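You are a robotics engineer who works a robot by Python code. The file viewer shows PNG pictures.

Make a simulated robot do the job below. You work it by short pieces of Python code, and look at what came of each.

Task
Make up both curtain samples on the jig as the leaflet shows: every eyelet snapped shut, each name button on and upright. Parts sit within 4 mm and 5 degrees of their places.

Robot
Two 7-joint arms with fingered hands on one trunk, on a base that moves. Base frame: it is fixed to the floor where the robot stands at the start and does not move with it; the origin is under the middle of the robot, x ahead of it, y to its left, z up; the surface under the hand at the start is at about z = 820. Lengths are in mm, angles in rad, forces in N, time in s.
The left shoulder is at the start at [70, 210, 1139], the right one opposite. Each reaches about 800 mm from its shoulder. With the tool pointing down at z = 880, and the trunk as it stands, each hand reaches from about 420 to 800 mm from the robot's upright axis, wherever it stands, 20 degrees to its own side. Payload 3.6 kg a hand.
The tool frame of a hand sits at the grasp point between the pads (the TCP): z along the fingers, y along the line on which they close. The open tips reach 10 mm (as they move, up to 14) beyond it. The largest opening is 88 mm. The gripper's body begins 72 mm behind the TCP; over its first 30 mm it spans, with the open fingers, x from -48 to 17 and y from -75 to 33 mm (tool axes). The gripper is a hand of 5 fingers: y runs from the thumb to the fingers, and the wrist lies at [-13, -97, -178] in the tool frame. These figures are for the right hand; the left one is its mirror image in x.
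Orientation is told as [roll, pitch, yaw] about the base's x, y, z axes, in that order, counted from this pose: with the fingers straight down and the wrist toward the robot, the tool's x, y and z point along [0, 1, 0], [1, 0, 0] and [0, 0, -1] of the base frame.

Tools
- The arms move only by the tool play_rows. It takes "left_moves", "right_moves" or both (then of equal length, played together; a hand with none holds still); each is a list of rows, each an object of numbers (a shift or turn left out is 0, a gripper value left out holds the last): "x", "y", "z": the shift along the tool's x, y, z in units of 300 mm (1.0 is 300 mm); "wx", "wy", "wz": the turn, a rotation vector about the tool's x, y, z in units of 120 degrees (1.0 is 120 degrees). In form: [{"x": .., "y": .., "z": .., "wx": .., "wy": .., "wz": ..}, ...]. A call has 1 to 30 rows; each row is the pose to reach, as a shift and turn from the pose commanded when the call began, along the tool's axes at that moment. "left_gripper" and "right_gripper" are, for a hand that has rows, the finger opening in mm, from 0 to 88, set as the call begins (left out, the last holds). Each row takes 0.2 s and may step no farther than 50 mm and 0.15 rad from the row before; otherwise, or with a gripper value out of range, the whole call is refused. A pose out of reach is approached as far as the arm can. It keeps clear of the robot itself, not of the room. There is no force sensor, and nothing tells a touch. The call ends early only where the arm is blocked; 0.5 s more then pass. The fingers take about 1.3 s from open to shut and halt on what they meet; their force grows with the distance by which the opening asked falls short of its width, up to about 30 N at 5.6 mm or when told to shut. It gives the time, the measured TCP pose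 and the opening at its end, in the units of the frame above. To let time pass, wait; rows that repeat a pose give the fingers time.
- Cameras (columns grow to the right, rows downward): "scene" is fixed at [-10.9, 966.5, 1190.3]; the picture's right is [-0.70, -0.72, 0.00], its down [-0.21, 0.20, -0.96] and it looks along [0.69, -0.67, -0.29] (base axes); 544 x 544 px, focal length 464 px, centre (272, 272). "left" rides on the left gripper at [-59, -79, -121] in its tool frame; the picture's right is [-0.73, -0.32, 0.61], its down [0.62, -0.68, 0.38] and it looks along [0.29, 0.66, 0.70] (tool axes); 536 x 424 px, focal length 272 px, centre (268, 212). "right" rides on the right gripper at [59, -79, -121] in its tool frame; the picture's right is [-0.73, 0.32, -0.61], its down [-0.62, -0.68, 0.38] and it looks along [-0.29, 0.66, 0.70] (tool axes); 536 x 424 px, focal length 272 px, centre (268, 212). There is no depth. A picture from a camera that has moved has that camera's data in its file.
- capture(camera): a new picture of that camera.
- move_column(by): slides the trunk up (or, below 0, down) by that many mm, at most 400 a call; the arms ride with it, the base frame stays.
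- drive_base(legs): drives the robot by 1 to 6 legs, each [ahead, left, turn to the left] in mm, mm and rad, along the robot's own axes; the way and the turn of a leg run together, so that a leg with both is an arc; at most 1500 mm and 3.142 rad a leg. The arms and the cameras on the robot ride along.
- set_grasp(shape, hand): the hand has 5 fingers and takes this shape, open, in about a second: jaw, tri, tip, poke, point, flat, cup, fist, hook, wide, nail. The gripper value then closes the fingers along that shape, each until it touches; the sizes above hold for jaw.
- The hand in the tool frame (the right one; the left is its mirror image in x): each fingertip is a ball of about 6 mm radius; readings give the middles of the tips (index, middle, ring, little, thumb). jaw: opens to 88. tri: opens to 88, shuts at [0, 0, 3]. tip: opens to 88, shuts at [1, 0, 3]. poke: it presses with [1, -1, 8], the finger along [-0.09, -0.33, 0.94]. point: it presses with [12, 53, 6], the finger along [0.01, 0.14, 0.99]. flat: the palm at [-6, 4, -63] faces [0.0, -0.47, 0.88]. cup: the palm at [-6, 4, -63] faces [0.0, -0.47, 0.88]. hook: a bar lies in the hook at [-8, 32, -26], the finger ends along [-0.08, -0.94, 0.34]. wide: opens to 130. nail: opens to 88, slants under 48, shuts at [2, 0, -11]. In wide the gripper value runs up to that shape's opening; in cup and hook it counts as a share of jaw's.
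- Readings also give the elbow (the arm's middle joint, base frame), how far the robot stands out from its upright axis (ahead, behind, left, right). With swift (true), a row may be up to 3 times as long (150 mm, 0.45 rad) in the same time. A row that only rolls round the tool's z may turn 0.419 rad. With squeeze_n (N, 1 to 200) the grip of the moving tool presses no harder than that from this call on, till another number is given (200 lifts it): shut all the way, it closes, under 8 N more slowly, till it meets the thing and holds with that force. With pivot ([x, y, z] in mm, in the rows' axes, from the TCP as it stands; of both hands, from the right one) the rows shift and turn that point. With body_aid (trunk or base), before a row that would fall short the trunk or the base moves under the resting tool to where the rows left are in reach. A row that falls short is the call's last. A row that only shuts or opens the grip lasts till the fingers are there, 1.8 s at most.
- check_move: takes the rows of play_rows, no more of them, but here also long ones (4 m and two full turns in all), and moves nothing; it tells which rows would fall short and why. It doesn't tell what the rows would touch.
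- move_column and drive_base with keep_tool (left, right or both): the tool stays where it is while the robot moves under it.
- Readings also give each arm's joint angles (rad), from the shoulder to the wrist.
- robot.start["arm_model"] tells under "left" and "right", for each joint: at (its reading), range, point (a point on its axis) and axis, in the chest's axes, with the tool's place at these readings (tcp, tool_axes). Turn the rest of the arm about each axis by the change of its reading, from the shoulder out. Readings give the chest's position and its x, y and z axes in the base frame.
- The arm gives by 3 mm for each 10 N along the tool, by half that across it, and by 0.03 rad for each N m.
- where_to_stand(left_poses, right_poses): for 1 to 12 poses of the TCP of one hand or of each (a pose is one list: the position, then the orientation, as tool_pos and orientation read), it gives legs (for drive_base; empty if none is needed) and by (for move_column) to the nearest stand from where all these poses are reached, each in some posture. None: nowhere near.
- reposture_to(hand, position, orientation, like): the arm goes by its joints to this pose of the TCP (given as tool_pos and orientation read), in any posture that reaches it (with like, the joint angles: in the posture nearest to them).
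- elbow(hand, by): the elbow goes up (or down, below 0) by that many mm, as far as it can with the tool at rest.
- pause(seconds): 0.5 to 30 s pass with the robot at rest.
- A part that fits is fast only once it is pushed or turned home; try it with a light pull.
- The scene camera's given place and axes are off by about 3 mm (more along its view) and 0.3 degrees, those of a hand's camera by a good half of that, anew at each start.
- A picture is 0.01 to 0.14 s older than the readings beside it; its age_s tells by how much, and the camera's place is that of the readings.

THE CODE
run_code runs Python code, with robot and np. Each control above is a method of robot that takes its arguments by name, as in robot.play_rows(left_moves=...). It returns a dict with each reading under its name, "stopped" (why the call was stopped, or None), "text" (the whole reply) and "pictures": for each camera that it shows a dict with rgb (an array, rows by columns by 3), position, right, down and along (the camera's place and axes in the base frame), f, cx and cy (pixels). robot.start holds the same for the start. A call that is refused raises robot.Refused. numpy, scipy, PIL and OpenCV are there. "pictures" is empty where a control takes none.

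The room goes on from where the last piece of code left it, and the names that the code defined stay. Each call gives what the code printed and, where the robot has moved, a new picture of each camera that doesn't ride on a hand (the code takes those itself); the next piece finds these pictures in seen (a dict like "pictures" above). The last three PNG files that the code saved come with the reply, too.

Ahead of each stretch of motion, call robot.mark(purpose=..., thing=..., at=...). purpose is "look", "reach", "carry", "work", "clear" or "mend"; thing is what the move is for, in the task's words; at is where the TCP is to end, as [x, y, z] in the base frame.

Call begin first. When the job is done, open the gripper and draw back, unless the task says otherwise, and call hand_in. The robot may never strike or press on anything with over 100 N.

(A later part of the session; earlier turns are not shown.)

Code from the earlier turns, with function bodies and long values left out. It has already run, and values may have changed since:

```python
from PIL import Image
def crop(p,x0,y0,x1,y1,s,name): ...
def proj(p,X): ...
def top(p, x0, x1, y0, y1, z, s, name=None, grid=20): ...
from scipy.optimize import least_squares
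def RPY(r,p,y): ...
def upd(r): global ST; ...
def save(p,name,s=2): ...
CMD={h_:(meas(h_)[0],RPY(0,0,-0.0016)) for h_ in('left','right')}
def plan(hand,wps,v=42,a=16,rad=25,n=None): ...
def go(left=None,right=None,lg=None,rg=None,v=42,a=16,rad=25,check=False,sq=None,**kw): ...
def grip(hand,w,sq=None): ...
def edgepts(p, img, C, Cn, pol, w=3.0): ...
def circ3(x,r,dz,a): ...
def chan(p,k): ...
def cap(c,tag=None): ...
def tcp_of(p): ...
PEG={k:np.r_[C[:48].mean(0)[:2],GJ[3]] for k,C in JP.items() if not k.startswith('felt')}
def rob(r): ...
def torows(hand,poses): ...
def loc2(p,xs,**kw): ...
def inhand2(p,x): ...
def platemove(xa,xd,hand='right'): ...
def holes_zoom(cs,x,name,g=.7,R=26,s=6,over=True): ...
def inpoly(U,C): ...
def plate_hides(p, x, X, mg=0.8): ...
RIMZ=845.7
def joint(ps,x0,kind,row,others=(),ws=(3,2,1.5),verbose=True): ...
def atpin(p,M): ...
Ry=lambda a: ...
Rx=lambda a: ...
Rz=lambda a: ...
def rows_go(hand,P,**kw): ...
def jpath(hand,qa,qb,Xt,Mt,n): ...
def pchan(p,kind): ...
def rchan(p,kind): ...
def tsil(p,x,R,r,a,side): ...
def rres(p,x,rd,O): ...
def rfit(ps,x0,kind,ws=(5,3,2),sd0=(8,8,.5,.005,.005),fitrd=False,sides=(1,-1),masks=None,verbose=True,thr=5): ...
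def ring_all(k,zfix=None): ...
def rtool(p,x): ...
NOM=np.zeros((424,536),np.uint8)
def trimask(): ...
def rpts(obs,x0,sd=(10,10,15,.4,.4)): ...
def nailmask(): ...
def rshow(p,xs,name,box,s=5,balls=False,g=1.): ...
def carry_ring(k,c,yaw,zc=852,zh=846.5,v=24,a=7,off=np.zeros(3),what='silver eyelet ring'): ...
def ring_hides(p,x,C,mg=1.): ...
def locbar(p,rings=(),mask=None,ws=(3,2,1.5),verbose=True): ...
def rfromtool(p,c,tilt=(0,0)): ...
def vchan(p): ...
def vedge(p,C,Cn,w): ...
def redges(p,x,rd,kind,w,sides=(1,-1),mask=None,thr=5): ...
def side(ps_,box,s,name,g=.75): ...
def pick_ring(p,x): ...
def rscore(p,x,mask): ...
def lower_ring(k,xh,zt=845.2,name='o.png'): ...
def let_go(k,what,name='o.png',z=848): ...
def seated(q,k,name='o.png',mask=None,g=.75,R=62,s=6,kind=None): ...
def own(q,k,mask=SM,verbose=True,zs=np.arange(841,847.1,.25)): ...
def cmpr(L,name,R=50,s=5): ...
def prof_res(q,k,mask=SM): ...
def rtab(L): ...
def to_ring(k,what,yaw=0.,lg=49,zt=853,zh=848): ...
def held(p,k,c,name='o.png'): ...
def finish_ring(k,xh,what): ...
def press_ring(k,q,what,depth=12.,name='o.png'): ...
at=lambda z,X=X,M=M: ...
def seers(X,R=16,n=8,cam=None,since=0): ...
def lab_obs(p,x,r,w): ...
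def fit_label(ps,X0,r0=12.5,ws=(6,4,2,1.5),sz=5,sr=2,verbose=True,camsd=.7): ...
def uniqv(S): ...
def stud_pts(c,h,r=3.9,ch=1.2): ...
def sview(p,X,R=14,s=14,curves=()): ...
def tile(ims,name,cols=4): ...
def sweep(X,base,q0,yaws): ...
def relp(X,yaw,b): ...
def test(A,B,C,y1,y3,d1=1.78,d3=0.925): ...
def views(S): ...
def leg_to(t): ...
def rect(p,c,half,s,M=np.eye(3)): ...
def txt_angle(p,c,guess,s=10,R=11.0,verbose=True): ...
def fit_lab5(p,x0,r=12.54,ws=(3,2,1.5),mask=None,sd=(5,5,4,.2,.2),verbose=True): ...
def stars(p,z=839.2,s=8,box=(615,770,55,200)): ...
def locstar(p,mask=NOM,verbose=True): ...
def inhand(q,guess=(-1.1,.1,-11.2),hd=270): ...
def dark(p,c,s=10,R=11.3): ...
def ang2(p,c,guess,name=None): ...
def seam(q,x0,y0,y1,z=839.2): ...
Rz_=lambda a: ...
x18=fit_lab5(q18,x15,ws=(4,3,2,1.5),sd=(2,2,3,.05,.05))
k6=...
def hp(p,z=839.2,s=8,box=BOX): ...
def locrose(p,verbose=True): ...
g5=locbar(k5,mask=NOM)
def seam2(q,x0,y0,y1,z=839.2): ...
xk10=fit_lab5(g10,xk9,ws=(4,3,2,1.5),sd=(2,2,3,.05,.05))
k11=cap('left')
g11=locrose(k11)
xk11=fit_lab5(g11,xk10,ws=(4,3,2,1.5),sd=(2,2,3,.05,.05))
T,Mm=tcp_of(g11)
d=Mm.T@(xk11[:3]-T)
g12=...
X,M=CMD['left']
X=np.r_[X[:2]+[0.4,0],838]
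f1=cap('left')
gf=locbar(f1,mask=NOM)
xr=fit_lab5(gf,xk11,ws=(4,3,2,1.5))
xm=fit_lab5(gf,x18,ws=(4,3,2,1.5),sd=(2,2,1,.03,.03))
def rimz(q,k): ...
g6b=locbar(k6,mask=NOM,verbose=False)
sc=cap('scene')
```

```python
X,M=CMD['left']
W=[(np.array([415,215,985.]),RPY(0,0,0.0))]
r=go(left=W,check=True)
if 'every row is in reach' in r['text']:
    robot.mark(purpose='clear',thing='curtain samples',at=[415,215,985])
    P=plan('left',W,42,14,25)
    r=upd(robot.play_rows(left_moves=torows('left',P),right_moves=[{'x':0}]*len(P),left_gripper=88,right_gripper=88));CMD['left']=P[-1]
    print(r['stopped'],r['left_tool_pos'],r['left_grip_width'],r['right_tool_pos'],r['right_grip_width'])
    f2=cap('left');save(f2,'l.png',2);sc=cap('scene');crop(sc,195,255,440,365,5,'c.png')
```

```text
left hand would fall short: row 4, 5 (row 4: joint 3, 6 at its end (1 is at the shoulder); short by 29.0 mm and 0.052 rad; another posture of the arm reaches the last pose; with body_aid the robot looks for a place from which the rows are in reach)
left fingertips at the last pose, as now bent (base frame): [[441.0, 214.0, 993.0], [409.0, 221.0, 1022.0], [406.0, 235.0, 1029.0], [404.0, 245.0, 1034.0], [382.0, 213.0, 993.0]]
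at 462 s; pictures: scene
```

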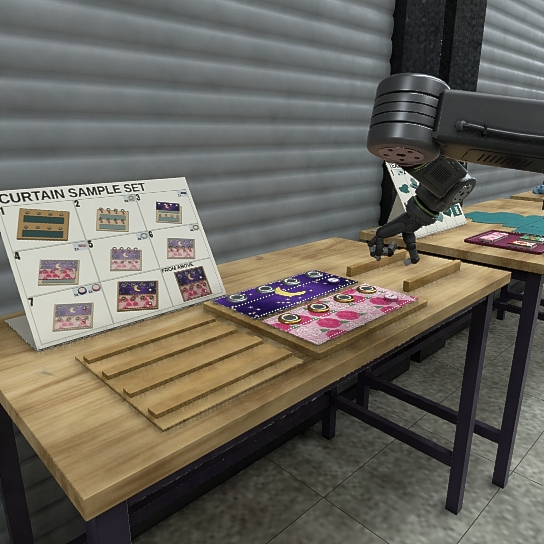

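```python
for W in ([(np.array([425,150,975.]),RPY(0,0,-0.5))],[(np.array([445,150,975.]),RPY(0,0,-0.5))],[(np.array([470,150,975.]),RPY(0,0,-0.3))]):
    r=go(left=W,check=True)
    if 'every row is in reach' in r['text']:
        robot.mark(purpose='clear',thing='curtain samples',at=[float(v) for v in W[0][0]])
        P=plan('left',W,42,14,25)
        r=upd(robot.play_rows(left_moves=torows('left',P),right_moves=[{'x':0}]*len(P),left_gripper=88,right_gripper=88));CMD['left']=P[-1]
        print(r['stopped'],r['left_tool_pos'],r['left_grip_width'],r['right_tool_pos'],r['right_grip_width'])
        f2=cap('left');save(f2,'l.png',2);sc=cap('scene');crop(sc,195,255,440,365,5,'c.png')
        break
```

```text
every row is in reach
left fingertips at the last pose, as now bent (base frame): [[449.0, 135.0, 984.0], [424.0, 157.0, 1012.0], [427.0, 170.0, 1019.0], [431.0, 180.0, 1024.0], [397.0, 163.0, 983.0]]
None [424.1, 149.1, 972.8] 87.9 [203.1, -442.6, 951.1] 82.6
at 464 s; pictures: scene, l.png, c.png
```

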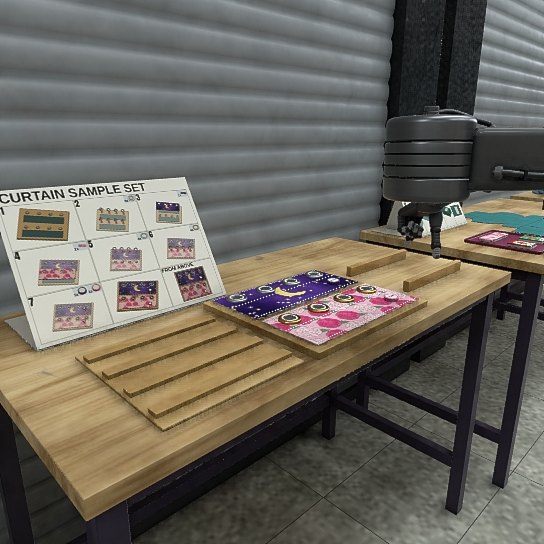

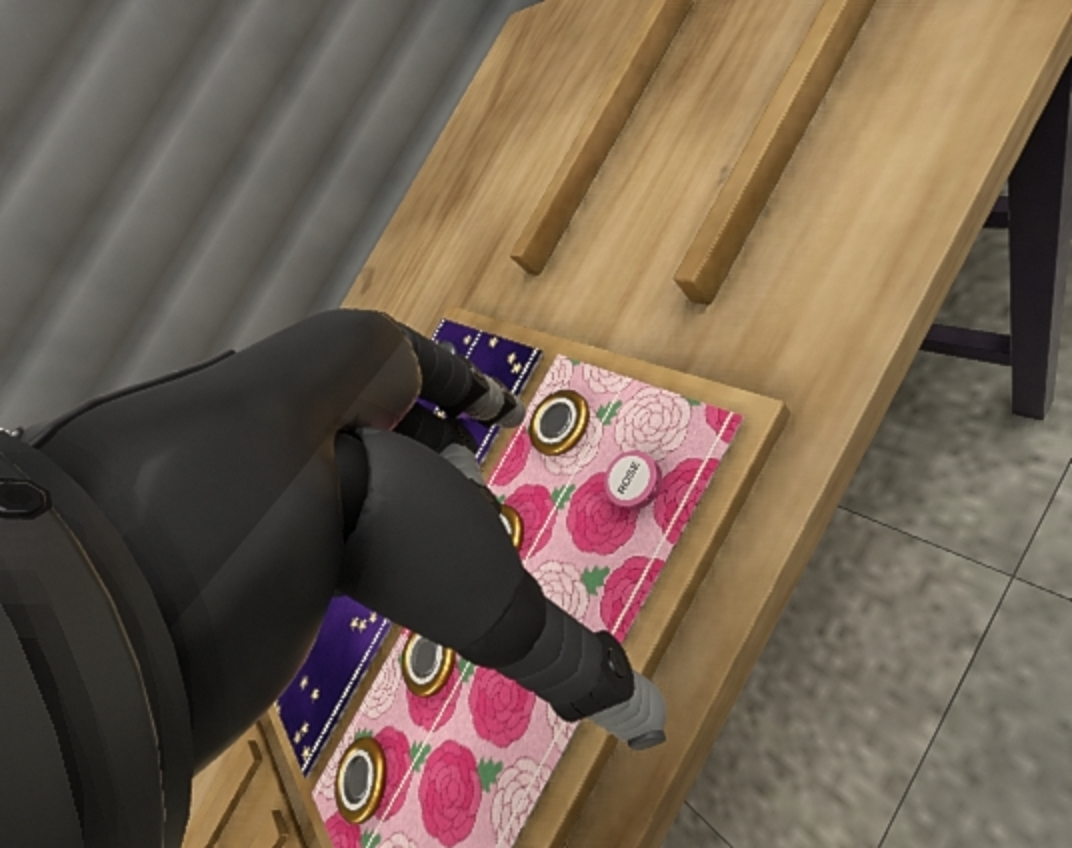

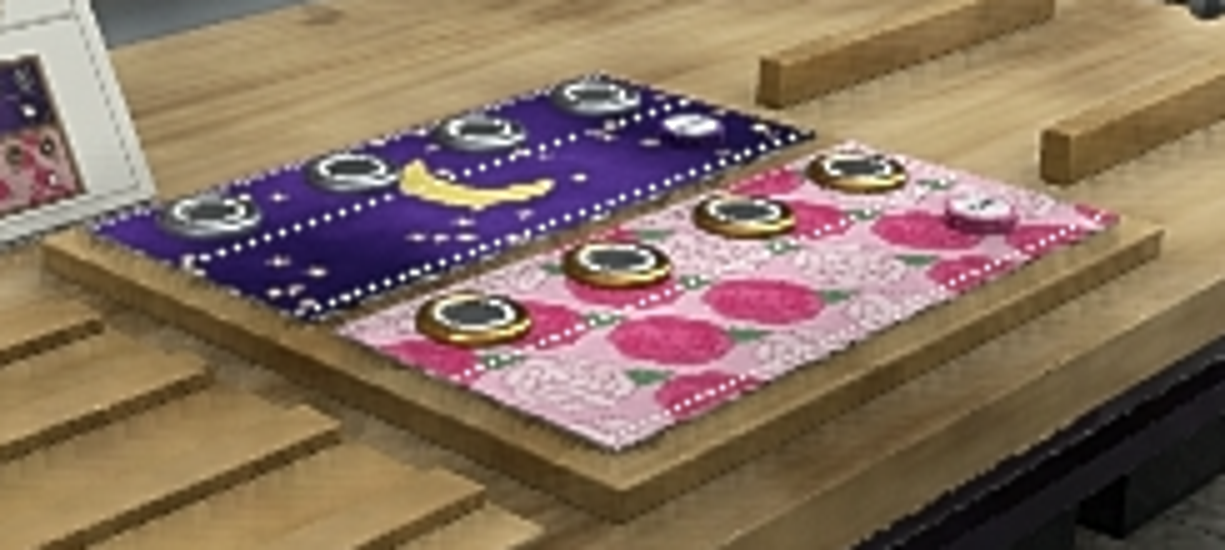

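Request:
hand_in()

```text
Handed in.
```

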